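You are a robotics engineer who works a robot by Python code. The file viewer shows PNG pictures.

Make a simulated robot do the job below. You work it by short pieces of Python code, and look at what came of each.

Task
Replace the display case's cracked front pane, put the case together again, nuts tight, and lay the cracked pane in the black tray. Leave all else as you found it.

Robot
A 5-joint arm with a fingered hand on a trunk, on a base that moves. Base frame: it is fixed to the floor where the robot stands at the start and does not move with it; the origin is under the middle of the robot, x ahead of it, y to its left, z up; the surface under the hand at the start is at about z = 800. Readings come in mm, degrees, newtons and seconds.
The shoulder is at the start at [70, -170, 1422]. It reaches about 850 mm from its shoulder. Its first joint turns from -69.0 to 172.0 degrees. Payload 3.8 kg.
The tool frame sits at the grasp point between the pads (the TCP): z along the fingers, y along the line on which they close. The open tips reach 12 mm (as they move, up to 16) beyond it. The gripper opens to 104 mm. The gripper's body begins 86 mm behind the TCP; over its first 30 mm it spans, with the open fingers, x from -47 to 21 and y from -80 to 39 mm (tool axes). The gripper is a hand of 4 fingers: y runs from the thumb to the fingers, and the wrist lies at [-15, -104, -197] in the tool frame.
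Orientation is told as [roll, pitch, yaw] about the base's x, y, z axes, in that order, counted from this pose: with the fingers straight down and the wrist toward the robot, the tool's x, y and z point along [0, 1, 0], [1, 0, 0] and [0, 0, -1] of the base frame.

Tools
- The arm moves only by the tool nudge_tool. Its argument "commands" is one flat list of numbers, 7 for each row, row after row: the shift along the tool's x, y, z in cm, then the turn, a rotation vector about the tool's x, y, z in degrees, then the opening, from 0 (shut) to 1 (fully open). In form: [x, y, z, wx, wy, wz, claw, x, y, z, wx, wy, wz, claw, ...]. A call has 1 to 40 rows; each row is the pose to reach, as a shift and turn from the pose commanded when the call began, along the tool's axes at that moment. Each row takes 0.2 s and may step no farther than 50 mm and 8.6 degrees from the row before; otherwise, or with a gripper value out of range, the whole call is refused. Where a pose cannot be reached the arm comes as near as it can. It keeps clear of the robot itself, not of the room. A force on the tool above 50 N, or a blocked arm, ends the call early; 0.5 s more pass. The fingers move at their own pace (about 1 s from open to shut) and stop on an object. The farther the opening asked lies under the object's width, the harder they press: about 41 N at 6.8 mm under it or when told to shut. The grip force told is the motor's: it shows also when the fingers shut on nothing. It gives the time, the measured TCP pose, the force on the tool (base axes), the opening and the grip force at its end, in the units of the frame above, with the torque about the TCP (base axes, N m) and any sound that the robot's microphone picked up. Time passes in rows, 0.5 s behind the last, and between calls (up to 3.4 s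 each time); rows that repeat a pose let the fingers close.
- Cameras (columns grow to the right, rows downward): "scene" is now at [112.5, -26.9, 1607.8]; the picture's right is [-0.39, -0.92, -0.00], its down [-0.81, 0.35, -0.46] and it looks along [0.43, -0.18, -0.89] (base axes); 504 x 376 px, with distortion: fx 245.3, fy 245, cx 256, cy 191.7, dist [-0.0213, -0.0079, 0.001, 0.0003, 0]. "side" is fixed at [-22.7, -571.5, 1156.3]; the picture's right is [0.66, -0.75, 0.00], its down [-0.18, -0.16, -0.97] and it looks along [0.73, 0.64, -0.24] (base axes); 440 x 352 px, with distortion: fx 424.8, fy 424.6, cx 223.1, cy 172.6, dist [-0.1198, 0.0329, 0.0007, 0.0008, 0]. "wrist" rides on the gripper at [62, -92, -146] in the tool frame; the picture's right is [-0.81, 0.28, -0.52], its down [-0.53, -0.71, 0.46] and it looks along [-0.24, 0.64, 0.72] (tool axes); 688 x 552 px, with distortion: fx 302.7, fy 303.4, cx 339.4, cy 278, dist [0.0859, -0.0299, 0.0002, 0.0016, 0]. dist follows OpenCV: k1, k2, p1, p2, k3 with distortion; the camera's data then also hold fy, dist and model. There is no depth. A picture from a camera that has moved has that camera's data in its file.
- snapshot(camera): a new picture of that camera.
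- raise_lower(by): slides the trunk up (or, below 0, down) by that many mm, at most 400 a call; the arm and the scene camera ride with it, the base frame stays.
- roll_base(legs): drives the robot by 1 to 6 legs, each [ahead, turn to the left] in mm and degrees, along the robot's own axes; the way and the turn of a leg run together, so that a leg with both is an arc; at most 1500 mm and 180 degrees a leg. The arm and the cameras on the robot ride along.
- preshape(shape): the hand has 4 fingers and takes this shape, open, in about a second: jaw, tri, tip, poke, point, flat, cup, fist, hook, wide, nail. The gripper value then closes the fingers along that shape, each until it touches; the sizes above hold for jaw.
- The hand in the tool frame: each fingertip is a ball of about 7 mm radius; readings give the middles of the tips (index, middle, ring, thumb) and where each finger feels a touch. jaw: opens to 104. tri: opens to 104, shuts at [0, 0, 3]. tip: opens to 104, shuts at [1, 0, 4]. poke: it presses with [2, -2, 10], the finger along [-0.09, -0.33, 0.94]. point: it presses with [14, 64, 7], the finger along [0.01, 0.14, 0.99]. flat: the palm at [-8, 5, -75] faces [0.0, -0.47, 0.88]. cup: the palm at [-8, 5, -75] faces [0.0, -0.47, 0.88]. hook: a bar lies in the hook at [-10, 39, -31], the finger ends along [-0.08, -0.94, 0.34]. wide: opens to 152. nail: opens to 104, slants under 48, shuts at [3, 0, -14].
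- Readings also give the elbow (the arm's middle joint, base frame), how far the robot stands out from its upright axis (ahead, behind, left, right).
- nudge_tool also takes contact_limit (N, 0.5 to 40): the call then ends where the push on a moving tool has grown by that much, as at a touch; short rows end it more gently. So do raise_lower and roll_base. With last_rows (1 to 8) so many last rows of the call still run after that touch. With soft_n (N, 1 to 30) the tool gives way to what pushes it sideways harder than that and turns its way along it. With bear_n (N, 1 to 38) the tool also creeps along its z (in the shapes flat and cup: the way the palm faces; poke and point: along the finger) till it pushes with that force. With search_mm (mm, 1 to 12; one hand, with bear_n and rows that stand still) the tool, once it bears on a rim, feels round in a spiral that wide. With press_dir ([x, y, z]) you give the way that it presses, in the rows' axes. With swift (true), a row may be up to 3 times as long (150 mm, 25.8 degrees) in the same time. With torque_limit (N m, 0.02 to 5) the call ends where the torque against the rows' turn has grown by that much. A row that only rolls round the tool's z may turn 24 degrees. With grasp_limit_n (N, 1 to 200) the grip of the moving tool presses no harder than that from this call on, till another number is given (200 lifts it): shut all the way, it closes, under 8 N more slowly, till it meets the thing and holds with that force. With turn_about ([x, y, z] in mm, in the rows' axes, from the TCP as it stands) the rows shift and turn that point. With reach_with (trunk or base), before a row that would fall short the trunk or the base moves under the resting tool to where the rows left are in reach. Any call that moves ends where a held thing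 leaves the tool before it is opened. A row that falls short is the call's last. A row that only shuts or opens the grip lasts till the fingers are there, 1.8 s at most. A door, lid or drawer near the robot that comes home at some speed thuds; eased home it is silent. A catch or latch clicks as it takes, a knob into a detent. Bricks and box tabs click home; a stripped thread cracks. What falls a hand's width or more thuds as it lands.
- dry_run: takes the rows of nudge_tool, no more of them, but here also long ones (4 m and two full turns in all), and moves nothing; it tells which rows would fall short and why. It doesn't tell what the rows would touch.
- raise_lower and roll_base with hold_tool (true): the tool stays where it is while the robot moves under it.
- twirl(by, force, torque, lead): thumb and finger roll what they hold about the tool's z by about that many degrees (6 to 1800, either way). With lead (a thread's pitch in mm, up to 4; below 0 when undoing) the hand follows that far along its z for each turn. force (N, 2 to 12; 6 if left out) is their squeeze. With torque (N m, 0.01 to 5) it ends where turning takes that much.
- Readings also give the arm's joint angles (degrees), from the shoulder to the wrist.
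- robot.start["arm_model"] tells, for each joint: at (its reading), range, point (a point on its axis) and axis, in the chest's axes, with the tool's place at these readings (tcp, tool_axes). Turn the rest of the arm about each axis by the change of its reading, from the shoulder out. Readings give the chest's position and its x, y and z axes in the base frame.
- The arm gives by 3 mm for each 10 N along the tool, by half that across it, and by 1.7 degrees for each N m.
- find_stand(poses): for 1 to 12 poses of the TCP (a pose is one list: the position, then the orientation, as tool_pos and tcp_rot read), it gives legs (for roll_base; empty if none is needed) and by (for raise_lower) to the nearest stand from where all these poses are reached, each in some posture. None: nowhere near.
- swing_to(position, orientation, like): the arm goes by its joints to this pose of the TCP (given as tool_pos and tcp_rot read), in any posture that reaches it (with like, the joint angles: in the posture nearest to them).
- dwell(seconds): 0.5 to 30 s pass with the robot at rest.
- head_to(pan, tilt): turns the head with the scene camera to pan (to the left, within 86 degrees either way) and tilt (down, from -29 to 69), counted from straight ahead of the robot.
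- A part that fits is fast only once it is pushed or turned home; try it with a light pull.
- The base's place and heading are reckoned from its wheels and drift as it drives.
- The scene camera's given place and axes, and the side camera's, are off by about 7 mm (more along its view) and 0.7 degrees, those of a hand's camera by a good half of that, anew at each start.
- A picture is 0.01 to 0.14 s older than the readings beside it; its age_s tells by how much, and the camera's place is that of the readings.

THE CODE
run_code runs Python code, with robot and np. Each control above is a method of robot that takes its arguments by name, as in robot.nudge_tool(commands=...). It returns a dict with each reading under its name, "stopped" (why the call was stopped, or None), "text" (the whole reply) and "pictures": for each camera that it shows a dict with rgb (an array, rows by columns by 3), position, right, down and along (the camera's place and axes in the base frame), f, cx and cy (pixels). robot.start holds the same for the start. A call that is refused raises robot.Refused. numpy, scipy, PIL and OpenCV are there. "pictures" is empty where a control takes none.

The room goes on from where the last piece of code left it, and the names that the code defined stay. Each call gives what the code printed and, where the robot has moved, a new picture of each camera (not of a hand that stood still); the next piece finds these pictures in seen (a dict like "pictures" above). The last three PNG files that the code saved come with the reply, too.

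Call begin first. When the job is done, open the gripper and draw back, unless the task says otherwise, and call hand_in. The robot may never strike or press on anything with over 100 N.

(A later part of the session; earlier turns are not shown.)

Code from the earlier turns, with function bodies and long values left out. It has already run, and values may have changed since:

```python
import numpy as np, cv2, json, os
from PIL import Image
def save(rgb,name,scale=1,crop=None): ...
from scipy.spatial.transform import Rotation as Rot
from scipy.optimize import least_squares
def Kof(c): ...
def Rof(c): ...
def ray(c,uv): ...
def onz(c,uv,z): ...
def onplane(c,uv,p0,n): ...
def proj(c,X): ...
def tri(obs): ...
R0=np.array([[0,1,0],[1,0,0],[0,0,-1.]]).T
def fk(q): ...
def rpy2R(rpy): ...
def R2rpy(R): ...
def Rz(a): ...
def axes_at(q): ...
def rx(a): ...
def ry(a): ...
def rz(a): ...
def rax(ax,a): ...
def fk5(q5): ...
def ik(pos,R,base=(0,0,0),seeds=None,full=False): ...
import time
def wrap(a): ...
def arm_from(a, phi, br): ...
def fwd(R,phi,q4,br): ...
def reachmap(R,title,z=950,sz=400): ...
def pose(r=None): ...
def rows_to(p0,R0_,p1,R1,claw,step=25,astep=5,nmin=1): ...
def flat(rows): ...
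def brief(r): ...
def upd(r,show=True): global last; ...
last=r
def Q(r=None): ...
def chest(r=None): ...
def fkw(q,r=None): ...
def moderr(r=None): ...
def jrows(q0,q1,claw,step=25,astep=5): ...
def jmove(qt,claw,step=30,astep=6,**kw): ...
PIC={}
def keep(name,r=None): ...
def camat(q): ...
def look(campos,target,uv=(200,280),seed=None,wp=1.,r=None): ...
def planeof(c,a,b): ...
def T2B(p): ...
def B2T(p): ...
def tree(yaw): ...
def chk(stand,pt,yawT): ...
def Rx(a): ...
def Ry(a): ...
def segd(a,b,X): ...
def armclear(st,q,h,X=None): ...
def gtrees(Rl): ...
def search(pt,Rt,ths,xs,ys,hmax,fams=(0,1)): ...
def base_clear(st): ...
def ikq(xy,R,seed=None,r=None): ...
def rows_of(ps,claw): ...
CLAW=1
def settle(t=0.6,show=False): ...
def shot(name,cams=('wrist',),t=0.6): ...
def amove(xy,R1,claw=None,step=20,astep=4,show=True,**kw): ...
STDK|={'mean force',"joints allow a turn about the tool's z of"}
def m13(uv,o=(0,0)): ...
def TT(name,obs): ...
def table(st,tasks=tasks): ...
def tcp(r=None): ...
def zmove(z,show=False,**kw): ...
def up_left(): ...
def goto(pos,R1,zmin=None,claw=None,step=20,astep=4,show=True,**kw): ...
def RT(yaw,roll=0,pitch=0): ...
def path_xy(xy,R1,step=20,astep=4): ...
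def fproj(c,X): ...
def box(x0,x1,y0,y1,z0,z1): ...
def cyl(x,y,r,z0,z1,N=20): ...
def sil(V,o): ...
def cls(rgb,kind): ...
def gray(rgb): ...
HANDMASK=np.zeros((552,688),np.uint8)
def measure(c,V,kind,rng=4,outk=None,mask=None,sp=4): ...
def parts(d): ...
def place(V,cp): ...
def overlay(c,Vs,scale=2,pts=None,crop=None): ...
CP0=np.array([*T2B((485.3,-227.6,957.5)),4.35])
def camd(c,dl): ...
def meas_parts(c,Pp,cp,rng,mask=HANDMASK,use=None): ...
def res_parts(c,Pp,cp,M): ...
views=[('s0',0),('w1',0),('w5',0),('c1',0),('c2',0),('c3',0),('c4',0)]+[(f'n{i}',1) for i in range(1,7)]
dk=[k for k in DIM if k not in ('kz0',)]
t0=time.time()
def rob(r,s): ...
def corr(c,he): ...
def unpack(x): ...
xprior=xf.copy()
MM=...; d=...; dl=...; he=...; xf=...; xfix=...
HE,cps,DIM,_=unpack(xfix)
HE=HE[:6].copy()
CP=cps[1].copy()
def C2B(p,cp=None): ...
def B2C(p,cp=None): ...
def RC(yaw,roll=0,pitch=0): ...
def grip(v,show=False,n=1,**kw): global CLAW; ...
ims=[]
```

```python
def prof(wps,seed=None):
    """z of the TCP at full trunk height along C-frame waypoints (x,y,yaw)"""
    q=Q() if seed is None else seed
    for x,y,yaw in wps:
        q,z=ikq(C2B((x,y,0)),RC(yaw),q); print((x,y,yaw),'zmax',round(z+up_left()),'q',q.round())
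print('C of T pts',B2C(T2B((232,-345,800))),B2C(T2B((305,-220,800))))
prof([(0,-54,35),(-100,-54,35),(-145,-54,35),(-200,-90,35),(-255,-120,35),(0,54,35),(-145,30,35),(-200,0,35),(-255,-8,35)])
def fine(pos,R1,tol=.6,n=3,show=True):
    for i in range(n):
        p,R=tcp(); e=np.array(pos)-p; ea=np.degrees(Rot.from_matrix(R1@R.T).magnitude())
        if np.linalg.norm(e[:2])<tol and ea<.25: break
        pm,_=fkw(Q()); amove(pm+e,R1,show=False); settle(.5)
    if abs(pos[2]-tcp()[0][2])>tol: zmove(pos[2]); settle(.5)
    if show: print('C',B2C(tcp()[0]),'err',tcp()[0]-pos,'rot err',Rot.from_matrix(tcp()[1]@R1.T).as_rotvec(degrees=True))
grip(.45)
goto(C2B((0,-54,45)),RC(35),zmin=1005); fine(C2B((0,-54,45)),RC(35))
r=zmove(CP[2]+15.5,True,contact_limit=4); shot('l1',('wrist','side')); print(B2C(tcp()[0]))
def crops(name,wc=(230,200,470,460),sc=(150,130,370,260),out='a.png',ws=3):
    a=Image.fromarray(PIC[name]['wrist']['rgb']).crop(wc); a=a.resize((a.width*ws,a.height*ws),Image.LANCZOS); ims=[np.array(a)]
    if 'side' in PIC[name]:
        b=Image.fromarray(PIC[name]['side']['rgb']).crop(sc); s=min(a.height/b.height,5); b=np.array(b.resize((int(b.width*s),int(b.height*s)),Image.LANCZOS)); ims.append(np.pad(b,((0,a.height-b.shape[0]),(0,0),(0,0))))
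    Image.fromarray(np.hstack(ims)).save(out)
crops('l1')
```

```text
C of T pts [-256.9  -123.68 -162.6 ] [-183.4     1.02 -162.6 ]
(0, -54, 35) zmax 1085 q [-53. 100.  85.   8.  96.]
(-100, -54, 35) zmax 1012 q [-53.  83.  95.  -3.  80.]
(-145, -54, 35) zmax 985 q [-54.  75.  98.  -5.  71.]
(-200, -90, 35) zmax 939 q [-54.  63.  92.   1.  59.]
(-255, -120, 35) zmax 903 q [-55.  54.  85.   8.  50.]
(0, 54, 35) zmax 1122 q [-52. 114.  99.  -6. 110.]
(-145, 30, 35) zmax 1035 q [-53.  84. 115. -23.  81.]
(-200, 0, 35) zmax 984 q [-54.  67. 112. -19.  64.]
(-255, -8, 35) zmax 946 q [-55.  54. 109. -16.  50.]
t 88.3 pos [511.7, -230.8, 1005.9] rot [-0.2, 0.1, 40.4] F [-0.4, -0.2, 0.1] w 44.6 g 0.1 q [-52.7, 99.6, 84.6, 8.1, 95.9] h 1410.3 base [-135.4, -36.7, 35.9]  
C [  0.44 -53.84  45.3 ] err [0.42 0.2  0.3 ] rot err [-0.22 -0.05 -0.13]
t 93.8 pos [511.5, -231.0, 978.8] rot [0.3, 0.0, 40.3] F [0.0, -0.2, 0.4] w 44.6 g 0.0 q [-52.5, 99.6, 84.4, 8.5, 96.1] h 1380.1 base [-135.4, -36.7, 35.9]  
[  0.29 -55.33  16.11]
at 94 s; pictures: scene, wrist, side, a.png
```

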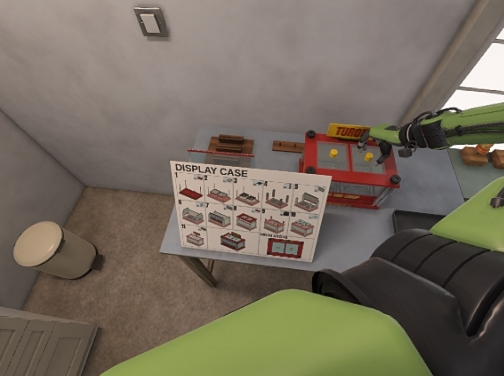

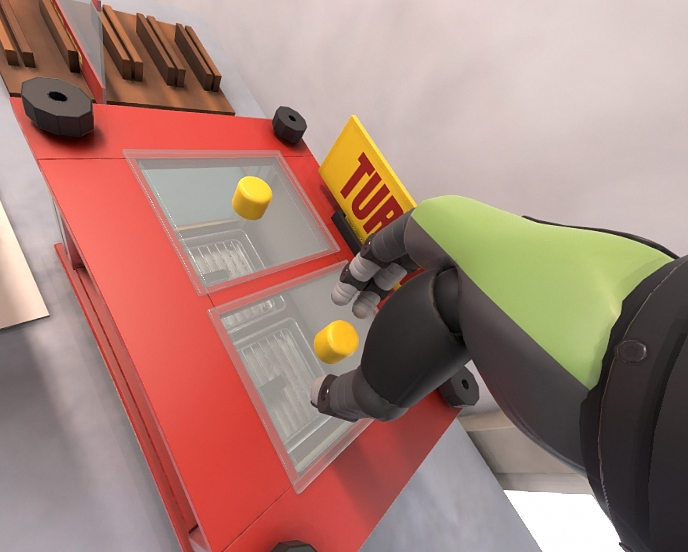

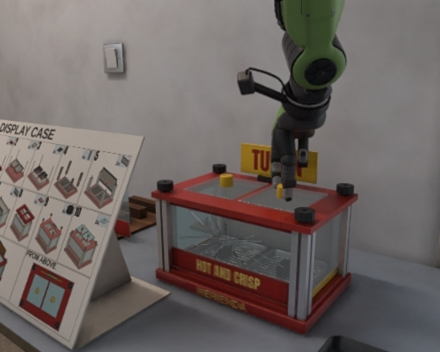

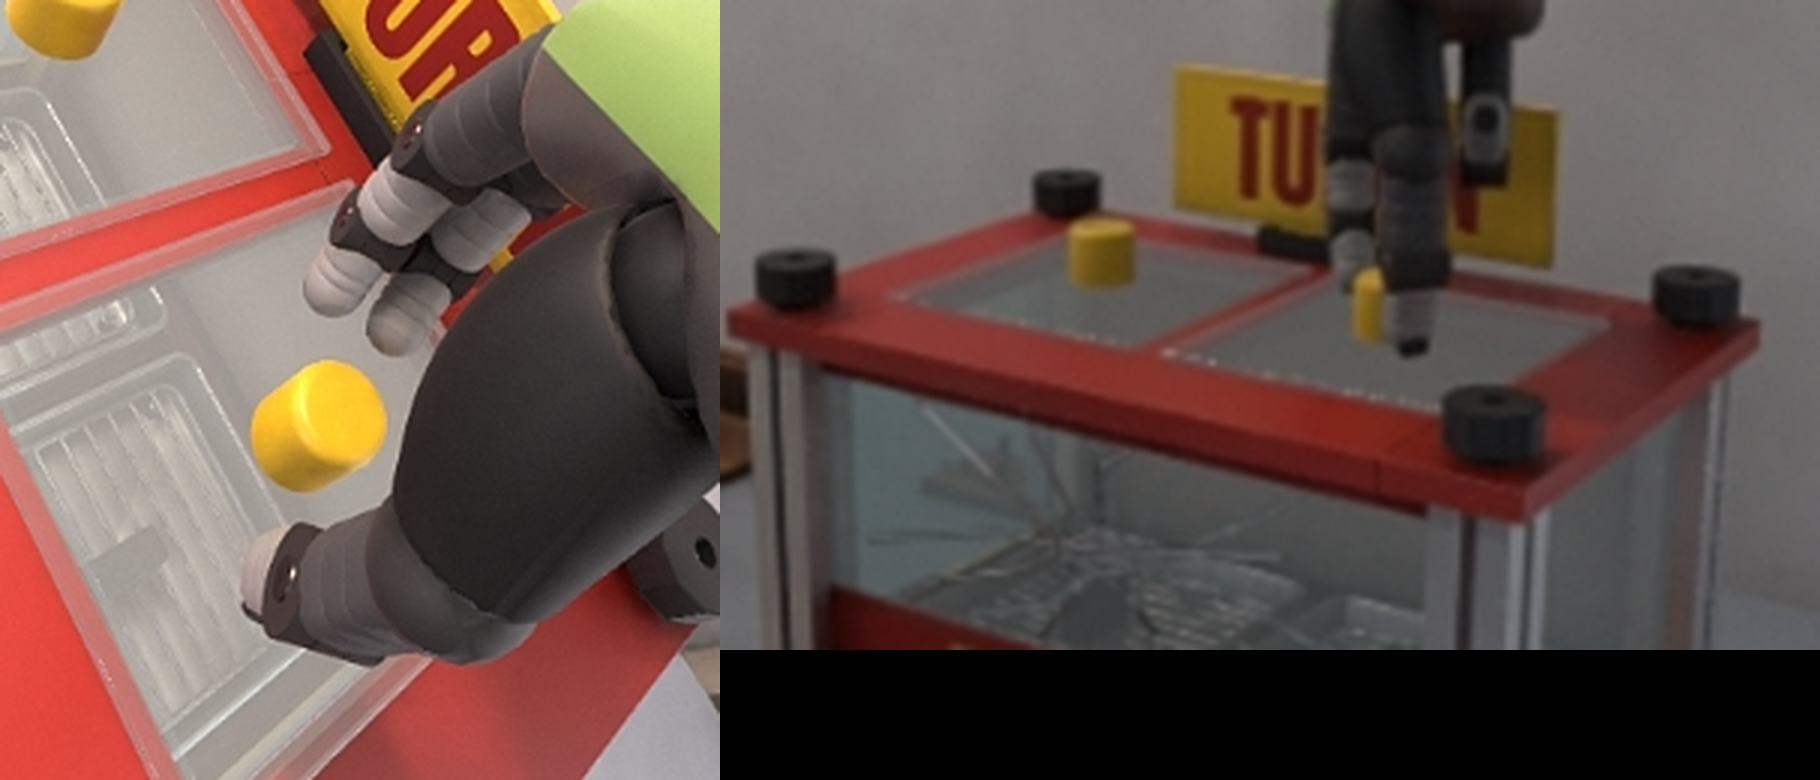

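```python
def handmask(r,c):
    m=np.zeros((552,688),np.uint8)
    cv2.fillPoly(m,[np.array([(400,225),(410,192),(470,188),(688,240),(688,552),(590,552),(560,470),(465,375),(400,425),(355,395),(356,330),(385,285)])],1)
    p,R=pose(r); ft=np.array(r['fingertips']); uv=fproj(c,p+ft@R.T)
    for i,u in enumerate(uv):
        if ft[i][2]<-30: continue
        b=(420,235) if i<3 else (395,375)
        cv2.line(m,tuple(u.astype(int)),b,1,44 if i<3 else 56)
    return m
def loc(name,Pp=None,cp=None,rngs=(5,3,2),use=None,sp=20,sr=.15,out=None,mask=None,show=True):
    """fits the camera to the model; returns TCP pose in the model frame, and the implied model pose in odometry"""
    Pp=parts(DIM) if Pp is None else Pp; cp=CP if cp is None else cp
    c0=corr(PIC[name]['wrist'],HE); r=PIC[name]['r']; mask=handmask(r,c0) if mask is None else mask
    x=np.r_[cp[:4],0,0].astype(float)
    for rng in rngs:
        M=meas_parts(c0,Pp,x,rng,mask,use)
        f=lambda x:np.r_[rob(res_parts(c0,Pp,x,M),max(.7,rng/4)),(x[:3]-cp[:3])/sp,(x[3]-cp[3])/3,x[4:]/sr]
        z=least_squares(f,x,max_nfev=20); x=z.x
    n=sum(len(m) for m in M.values()); p,R=pose(r); p=(p+fkw(Q(r),r)[0])/2
    Rm=Rot.from_euler('xyz',[x[4],x[5],x[3]],degrees=True).as_matrix(); pc=Rm.T@(p-x[:3]); Rc=Rm.T@R
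    if show: print(name,'n',n,'med',round(float(np.median(np.abs(z.fun[:n]))),2),'model pose',x,'TCP in model',pc,R2rpy(Rc))
    if out: Image.fromarray(overlay(c0,[place(v[0],x) for k,v in Pp.items() if use is None or k in use],2,np.vstack(list(M.values()))[:,3:5])).save(out)
    return x,pc,Rc
x,pc,Rc=loc('l1',out='b.png')
c0=corr(PIC['l1']['wrist'],HE); p,R=pose(PIC['l1']['r']); print((fproj(c0,p+np.array(PIC['l1']['r']['fingertips'])@R.T)+.5-[230,200])*3)
fine(C2B((0,-54,15.5)),RC(35))
r=grip(0,True,grasp_limit_n=12); r=settle(.5,True); print(r['fingertips']); LIDR=tcp()
```

```text
l1 n 204 med 0.18 model pose [ 505.55 -175.8   960.5     5.39    0.07    0.07] TCP in model [  0.69 -55.57  18.28] [ 0.1  -0.02 34.91]
[[336.29 286.3 ]
 [401.95 329.12]
 [656.16 424.4 ]
 [291.27 582.03]]
C [ -1.11 -55.06  16.2 ] err [-1.   -1.16  0.7 ] rot err [ 0.22  0.05 -0.13]
t 100.3 pos [511.9, -231.0, 977.5] rot [0.3, -0.1, 40.2] F [-0.7, -0.5, 1.4] w 13.4 g 12.1 q [-52.5, 99.6, 84.5, 8.5, 96.1] h 1380.0 base [-135.4, -36.7, 35.9]  
   >> touch : [[5.7, 6.7, 3.8], [-5.8, 6.9, 3.6], None, [0.6, -11.9, 2.9]]
t 100.8 pos [511.7, -231.2, 977.6] rot [0.3, -0.1, 40.2] F [-0.8, 1.3, 1.4] w 11.9 g 10.2 q [-52.5, 99.6, 84.5, 8.5, 96.1] h 1380.1 base [-135.4, -36.7, 35.9]  
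   >> touch : [[6.0, 8.4, 5.2], [-5.9, 7.5, 4.3], None, [0.2, -11.1, 3.1]]
[[9.0, 12.3, 5.1], [-8.8, 11.7, 3.4], [-24.2, -7.3, -60.9], [0.1, -15.6, 3.0]]
at 101 s; pictures: scene, wrist, side, b.png
```

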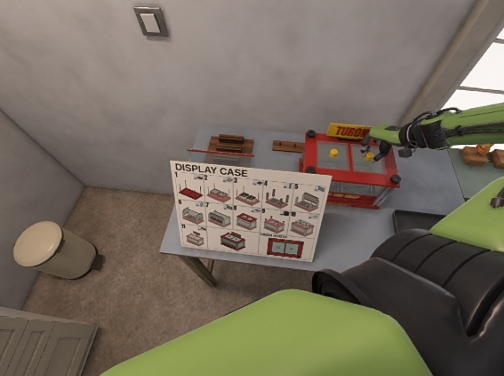

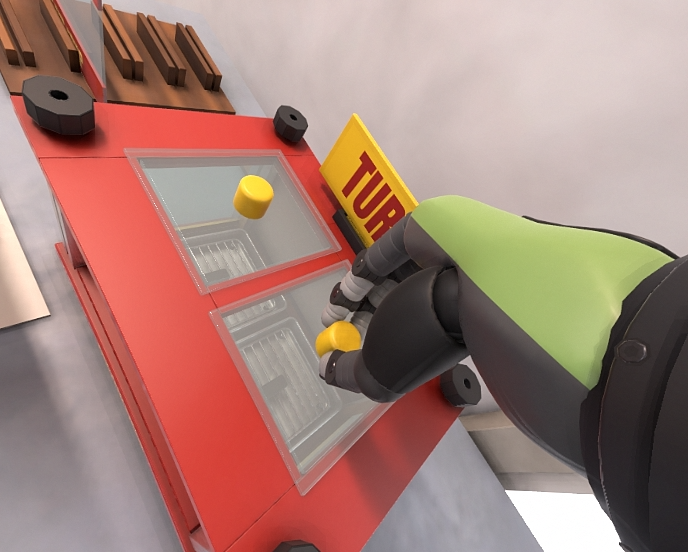

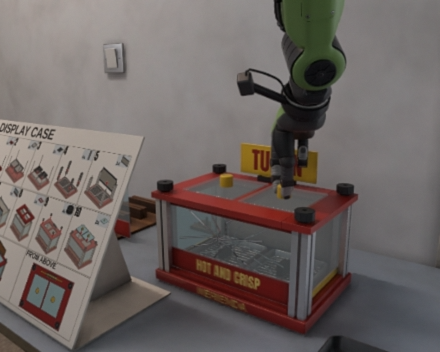

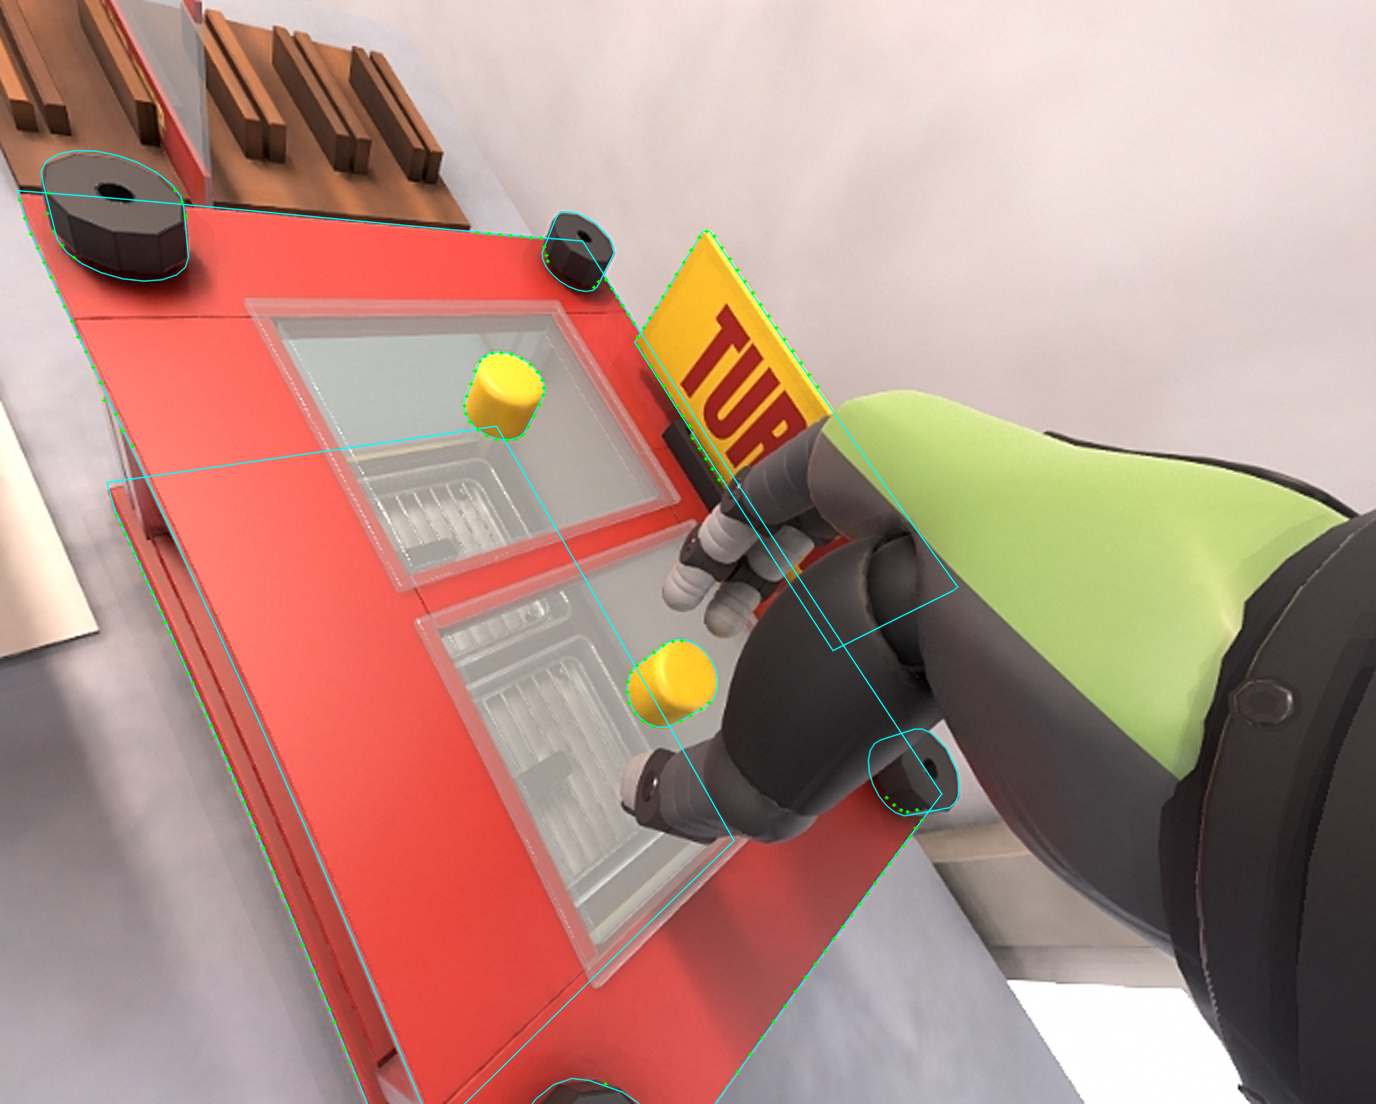

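```python
STDK|={'touch'}
shot('lidR_grasp'); x,pc,Rc=loc('lidR_grasp')
r=upd(robot.raise_lower(by=12,contact_limit=8)); r=settle(1,True); print(r['mean force'],r.get('touch'))
r=upd(robot.raise_lower(by=28)); shot('l2',('wrist','side'),1); print(last['mean force'],last.get('touch'))
crops('l2',(150,200,470,520),ws=3)
```

```text
lidR_grasp n 186 med 0.2 model pose [ 504.91 -177.    961.05    5.46    0.      0.05] TCP in model [  1.68 -54.27  17.  ] [ 0.27 -0.14 34.74]
t 103.0 pos [512.2, -230.3, 990.7] rot [0.3, -0.1, 40.5] F [-0.3, 0.2, -1.6] w 11.4 g 11.9 q [-52.5, 99.6, 84.4, 8.7, 96.2] h 1390.3 base [-135.4, -36.7, 35.9]  
t 104.0 pos [512.3, -230.2, 990.8] rot [0.3, -0.1, 40.5] F [-0.2, 0.5, -0.9] w 11.5 g 12.0 q [-52.4, 99.6, 84.4, 8.6, 96.2] h 1390.3 base [-135.4, -36.7, 35.9]  
[-0.04, 0.15, -0.89] [[6.7, 8.3, 5.5], [-5.8, 8.8, 3.4], None, [-1.1, -11.3, 3.1]]
t 105.0 pos [511.8, -232.5, 1017.1] rot [0.2, -0.1, 40.3] F [-0.1, 0.1, -0.6] w 11.5 g 11.9 q [-52.5, 99.5, 84.6, 8.3, 96.1] h 1420.5 base [-135.4, -36.7, 35.9]  
[0.12, 0.01, -1.06] [[6.0, 8.6, 4.7], [-6.2, 9.1, 4.3], None, [-0.1, -11.0, 3.0]]
at 106 s; pictures: scene, wrist, side
```

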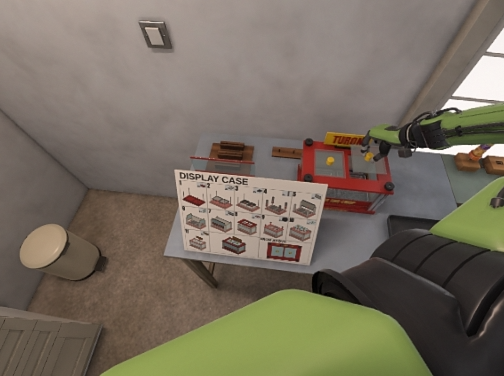

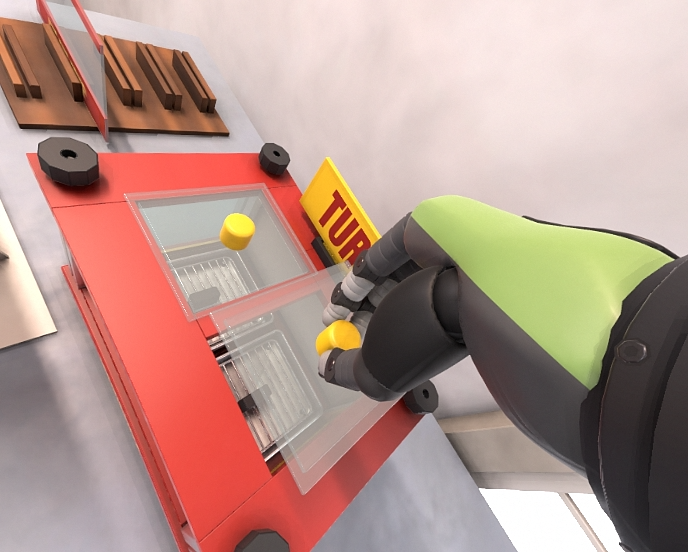

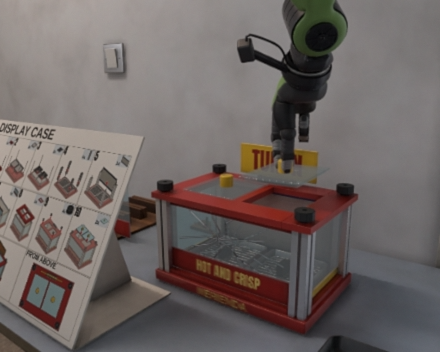

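```python
upd(robot.raise_lower(by=up_left()),False); settle()
for wp in ((-150,-20),(-200,-60),(-250,-118)):
    r=amove(C2B((*wp,0)),RC(35),step=12); print(B2C(tcp()[0]))
    if r['stopped']: break
settle(); r=zmove(845,True); shot('l3',('wrist','side','scene'))
```

```text
t 111.2 pos [360.2, -208.2, 1000.5] rot [0.2, -0.1, 40.1] F [0.1, 0.2, -1.3] w 11.3 g 12.4 q [-53.6, 76.6, 105.7, -12.8, 73.2] h 1488.3 base [-135.4, -36.7, 35.9]  
[-149.42  -18.8    38.33]
t 112.8 pos [312.2, -256.1, 949.6] rot [-0.2, -0.1, 40.4] F [0.2, -0.4, -1.1] w 11.3 g 12.1 q [-54.3, 63.5, 98.3, -5.4, 59.6] h 1488.3 base [-135.4, -36.7, 35.9]  
[-201.08  -61.9   -12.54]
t 114.5 pos [269.7, -317.1, 907.8] rot [0.0, 0.1, 40.3] F [0.0, 0.7, -0.9] w 11.3 g 12.4 q [-55.1, 55.0, 86.1, 7.2, 51.3] h 1488.3 base [-135.4, -36.7, 35.9]  
[-249.31 -118.61  -54.29]
t 116.4 pos [270.1, -316.6, 845.8] rot [0.1, 0.2, 40.4] F [-0.7, 0.0, -0.7] w 11.7 g 11.8 q [-55.2, 55.1, 86.3, 7.0, 51.4] h 1425.6 base [-135.4, -36.7, 35.9]
at 117 s; pictures: scene, wrist, side
```

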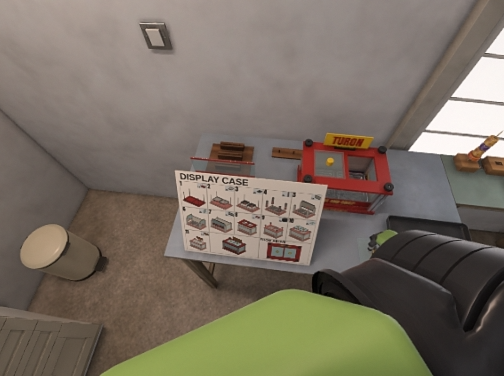

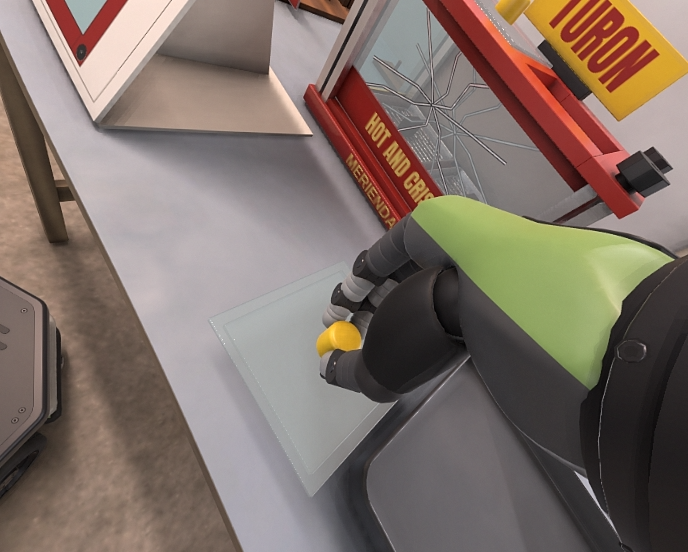

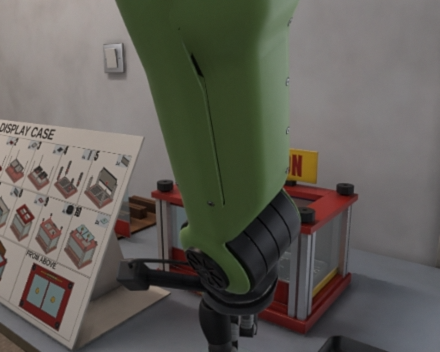

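```python
r=upd(robot.raise_lower(by=-32,contact_limit=2.5)); r=settle(1,True); print(r['mean force'],r.get('touch'))
```

```text
t 119.2 pos [267.6, -316.9, 823.5] rot [0.2, 0.2, 40.4] F [0.0, -0.6, 4.3] w 11.0 g 11.5 q [-55.2, 55.0, 86.3, 7.1, 51.4] h 1402.6 base [-135.4, -36.7, 35.9] STOP the force on the tool changed by as much as was asked; the commanded pose is now the measured one
t 120.2 pos [267.6, -317.0, 824.0] rot [0.1, 0.2, 40.4] F [0.8, 0.7, 0.5] w 10.9 g 11.5 q [-55.2, 55.2, 86.2, 7.1, 51.4] h 1403.0 base [-135.4, -36.7, 35.9]  
[-0.41, -0.06, 0.42] [[6.4, 6.7, 4.7], [-7.2, 8.4, 4.3], None, [-0.4, -11.4, 2.7]]
at 120 s; pictures: scene, wrist, side
```

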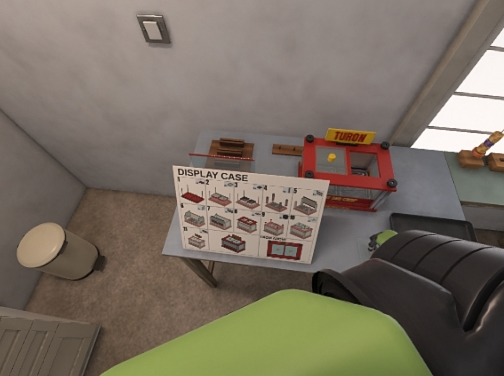

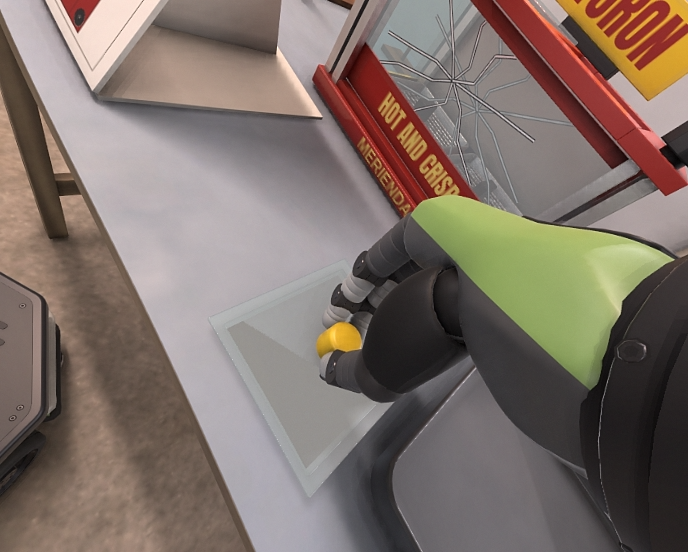

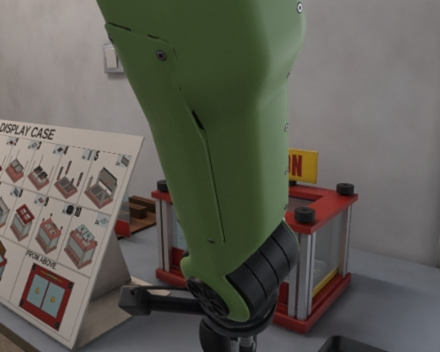

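```python
PARK={}; PARK['lidR']=(tcp()[0],Q().copy()); shot('lidR_park')
grip(.45); upd(robot.raise_lower(by=up_left()),False); settle()
for wp in ((-200,-60),(-150,0),(0,54.5)):
    r=amove(C2B((*wp,0)),RC(35),step=15,show=False); print(B2C(tcp()[0]))
    if r['stopped']: brief(r); break
settle(); zmove(CP[2]+40); settle(); fine(C2B((0.8,55.2,40)),RC(35))
r=zmove(CP[2]+15.5,True,contact_limit=4); shot('l4',('wrist','side')); print(B2C(tcp()[0])); loc('l4')
crops('l4')
```

```text
[-197.98  -60.04  -10.24]
[-152.38    1.14   47.92]
[  1.63  50.99 160.85]
C [ 1.7  54.3  38.98] err [ 0.98 -0.81 -1.02] rot err [ 0.14 -0.01 -0.23]
t 137.8 pos [503.0, -121.3, 977.7] rot [0.2, -0.3, 40.1] F [-0.4, 0.0, 0.5] w 47.0 g 0.1 q [-51.7, 113.7, 99.1, -6.1, 110.3] h 1341.4 base [-135.4, -36.7, 35.9]  
[ 1.58 55.27 15.79]
l4 n 120 med 0.19 model pose [ 505.65 -176.89  961.03    5.35   -0.     -0.  ] TCP in model [ 2.1  56.12 17.36] [ 0.2  -0.3  34.75]
at 138 s; pictures: scene, wrist, side, a.png
```

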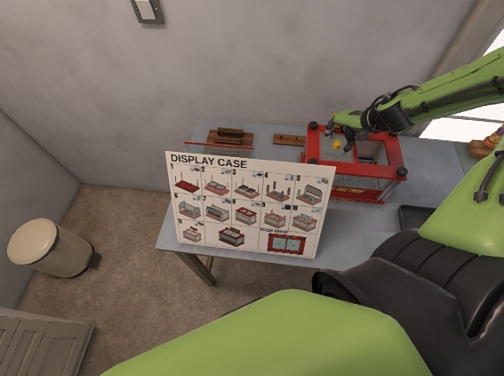

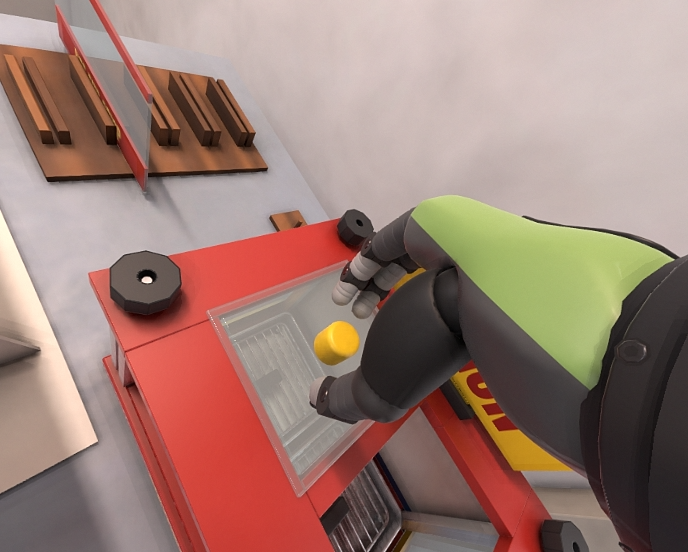

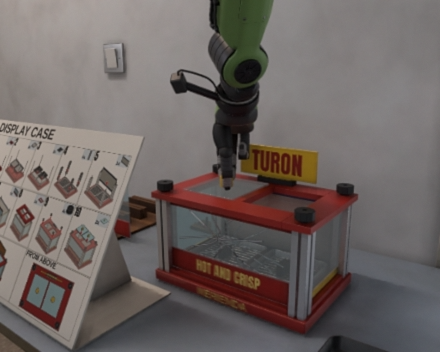

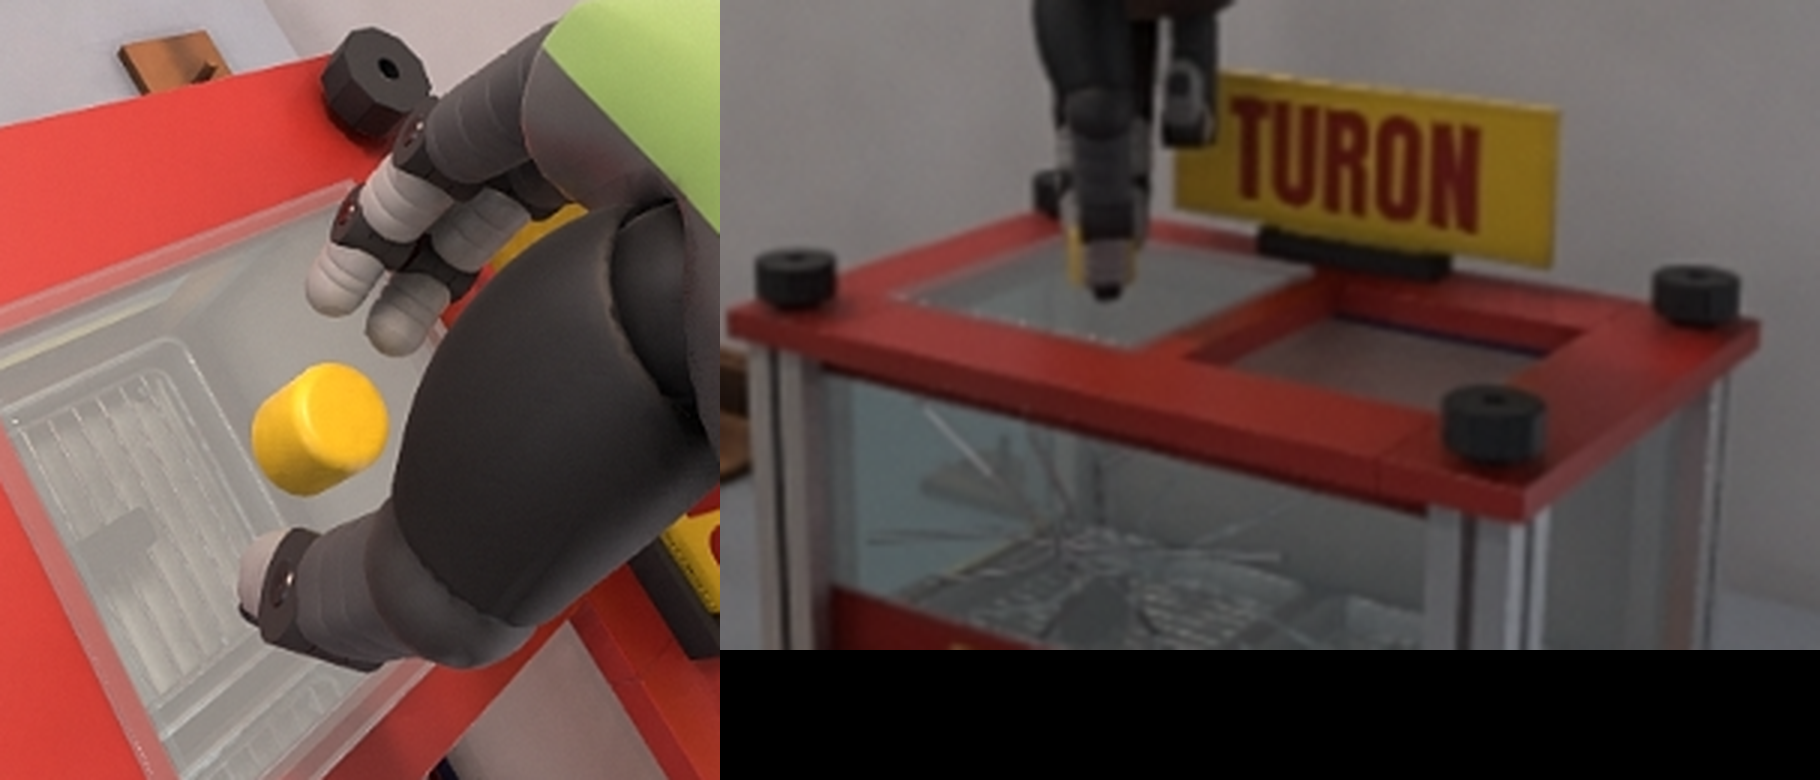

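```python
r=grip(0,True,grasp_limit_n=12); shot('lidL_grasp'); print(last.get('touch')); loc('lidL_grasp'); LIDL=tcp()
r=upd(robot.raise_lower(by=12,contact_limit=8)); r=settle(1); print(r['mean force'])
assert not r['stopped'] and r['mean force'][2]<-.4
upd(robot.raise_lower(by=up_left()),False); settle()
for wp in ((-60,0),(-160,-8),(-250,-6)):
    r=amove(C2B((*wp,0)),RC(35),step=12,show=False); print(B2C(tcp()[0]))
    assert not r['stopped']
settle(); r=zmove(840); settle(); print(B2C(tcp()[0]))
r=upd(robot.raise_lower(by=-22,contact_limit=2.5)); r=settle(1,True); print(r['mean force'])
```

```text
t 140.1 pos [503.3, -121.0, 978.1] rot [0.2, -0.3, 40.1] F [-0.3, 0.4, 0.9] w 14.1 g 6.2 q [-51.7, 113.7, 99.1, -6.1, 110.3] h 1341.6 base [-135.4, -36.7, 35.9]  
[[6.9, 8.1, 4.4], [-6.1, 6.7, 4.7], None, [1.1, -12.0, 3.4]]
lidL_grasp n 112 med 0.15 model pose [ 505.76 -177.    961.2     5.39    0.06    0.  ] TCP in model [ 2.05 55.97 16.88] [ 0.15 -0.27 34.71]
t 142.2 pos [502.4, -121.7, 989.8] rot [0.2, -0.3, 40.1] F [0.2, -0.2, -2.0] w 13.2 g 12.3 q [-51.7, 113.6, 99.2, -6.2, 110.2] h 1353.4 base [-135.4, -36.7, 35.9]  
[-0.04, 0.31, -0.98]
[-61.26  -1.27  99.12]
[-158.65   -5.55   41.2 ]
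[-250.6    -6.64  -11.13]
[-250.07   -6.84 -122.5 ]
t 157.1 pos [258.9, -207.0, 823.3] rot [0.3, -0.2, 40.5] F [0.2, -0.3, 0.2] w 11.3 g 11.9 q [-55.0, 55.3, 110.0, -16.4, 51.6] h 1359.0 base [-135.4, -36.7, 35.9] STOP the force on the tool changed by as much as was asked; the commanded pose is now the measured one
t 158.1 pos [258.7, -206.8, 823.6] rot [0.3, -0.3, 40.5] F [1.0, 0.5, -1.4] w 11.3 g 12.3 q [-55.0, 55.3, 110.1, -16.4, 51.7] h 1359.7 base [-135.4, -36.7, 35.9]  
[0.14, -0.1, -0.89]
at 158 s; pictures: scene, wrist, side
```

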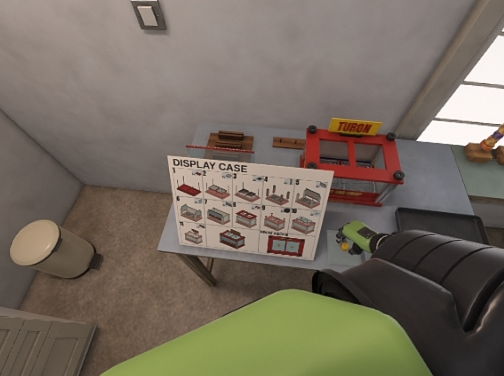

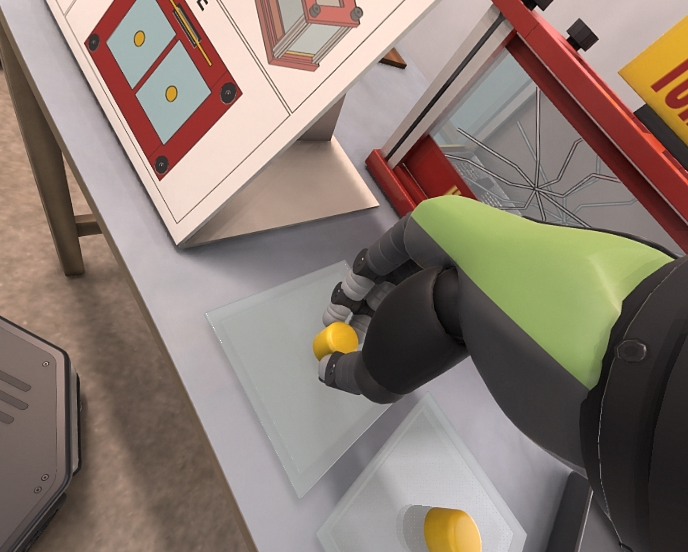

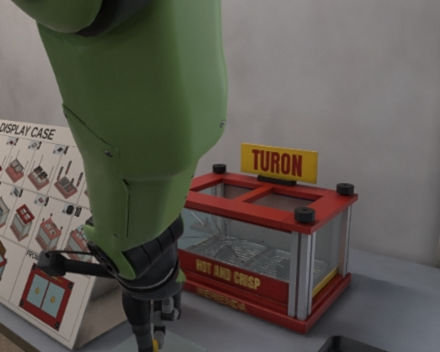

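```python
upd(robot.raise_lower(by=-1),False); r=settle(1); print(r['mean force'])
PARK['lidL']=(tcp()[0],Q().copy()); shot('lidL_park')
grip(.45); upd(robot.raise_lower(by=up_left()),False); settle()
for wp,yw in (((-170,-8),35),((-100,-20),40),((-60,-90),45)):
    r=amove(C2B((*wp,0)),RC(yw),step=15,show=False); print(B2C(tcp()[0])); assert not r['stopped']
r=upd(robot.preshape(shape='tip'))
for v in (.45,.26,.1,.45):
    r=grip(v); r=settle(.5); print(v,r['width'],r['fingertips'])
NUT={'FL':(-74.6,124.3),'BL':(74.6,124.3),'FR':(-74.6,-124.3),'BR':(74.6,-124.3)}
CP[:3]=[505.6,-176.7,961.4]; CP[3]=5.37
r=amove(C2B((*NUT['FR'],0)),RC(45),show=False); settle(); print(B2C(tcp()[0]))
fine(C2B((*NUT['FR'],38)),RC(45)); shot('nu1',('wrist','side')); loc('nu1',use=('frame','base','sign')); crops('nu1')
```

```text
[0.08, -0.58, 2.01]
[-171.04   -7.27   32.07]
[-99.3  -19.32  66.64]
[-58.56 -92.31  78.48]
t 170.3 pos [456.7, -273.5, 1040.0] rot [-0.1, -0.1, 50.2] F [-0.9, -0.2, 0.0] w 97.0 g 0.0 q [-53.9, 89.5, 82.0, 16.4, 77.7] h 1488.4 base [-135.4, -36.7, 35.9]  
0.45 47.3 [[-0.2, 31.1, 3.8], [-8.7, -3.6, -47.0], [-24.8, -6.7, -55.6], [0.0, -31.9, 4.0]]
0.26 29.1 [[0.5, 20.0, 3.8], [-8.7, -3.6, -47.0], [-24.8, -6.7, -55.6], [-0.4, -21.2, 3.4]]
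0.1 8.3 [[0.8, 11.5, 4.9], [-8.7, -3.6, -47.0], [-24.8, -6.7, -55.6], [-0.6, -12.6, 3.4]]
0.45 42.5 [[-0.6, 30.0, 5.0], [-8.7, -3.6, -47.0], [-24.8, -6.7, -55.6], [0.0, -30.1, 2.0]]
[ -75.04 -123.59   64.71]
C [ -75.2  -123.42   37.64] err [-0.68  0.82 -0.36] rot err [ 0.26  0.31 -0.27]
nu1 n 192 med 0.2 model pose [ 506.36 -176.41  960.8     5.44    0.08    0.14] TCP in model [ -76.29 -123.48   38.23] [ 0.25 -0.04 44.66]
at 190 s; pictures: scene, wrist, side, a.png
```

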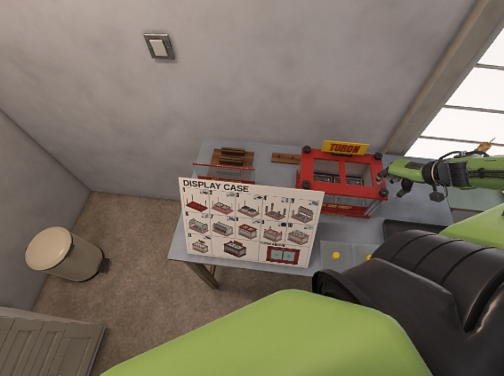

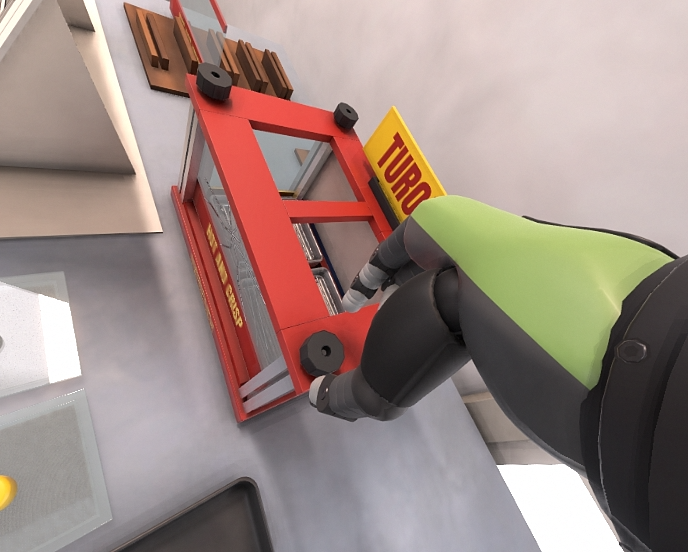

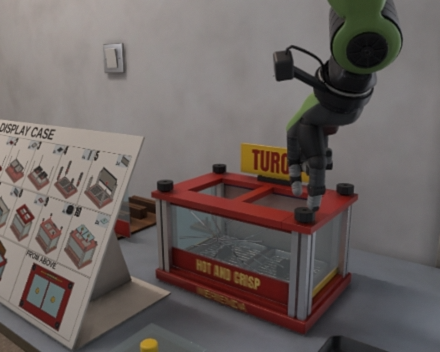

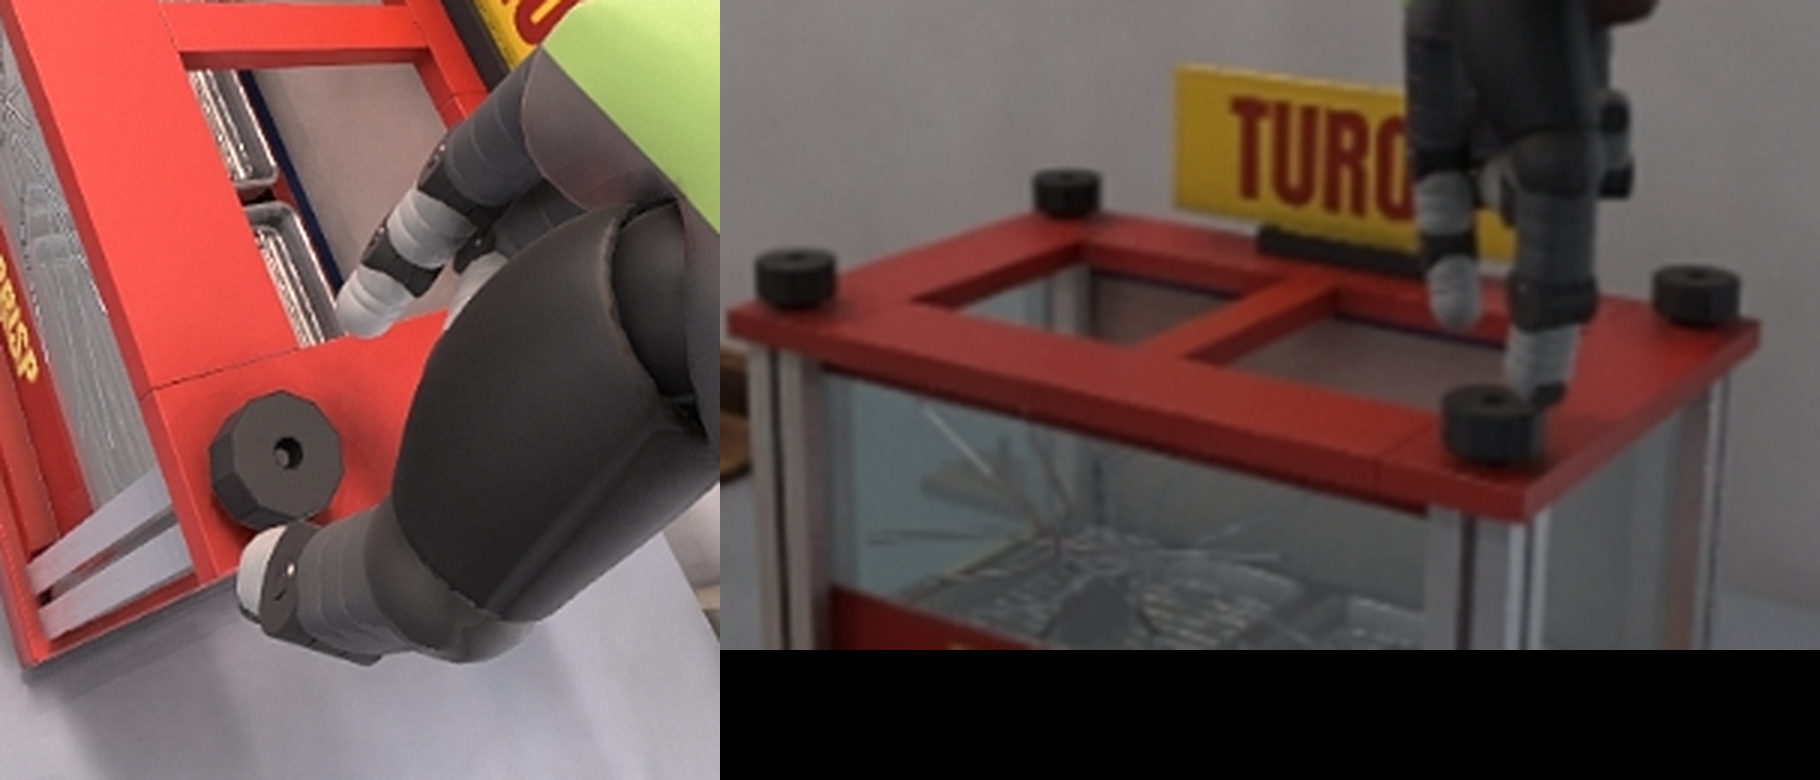

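```python
r=zmove(CP[2]+13.5,True,contact_limit=4); settle(); fine(C2B((-74.2,-124.3,13.5)),RC(45),tol=.8)
shot('nu2',('wrist','side')); loc('nu2',use=('frame','base','sign'))
def deca(x,y,z0,a,r=13.8,h=16):
    t=np.radians(a+36*np.arange(10)); b=np.c_[x+r*np.cos(t),y+r*np.sin(t)]; return np.r_[np.c_[b,[z0]*10],np.c_[b,[z0+h]*10]]
crops('nu2',(290,290,390,400),(270,180,340,240),ws=8)
```

```text
t 192.1 pos [443.5, -307.6, 974.4] rot [0.3, 0.2, 50.0] F [-0.6, -0.6, -0.6] w 42.5 g 0.0 q [-54.7, 85.8, 77.4, 21.4, 74.4] h 1435.6 base [-135.4, -36.7, 35.9]  
C [ -74.2  -124.14   13.63] err [-0.02  0.16  0.13] rot err [ 0.18 -0.41  0.23]
nu2 n 184 med 0.15 model pose [ 506.51 -176.46  960.28    5.36    0.1     0.16] TCP in model [ -75.1  -124.29   14.74] [-0.39 -0.45 45.24]
at 197 s; pictures: scene, wrist, side, a.png
```

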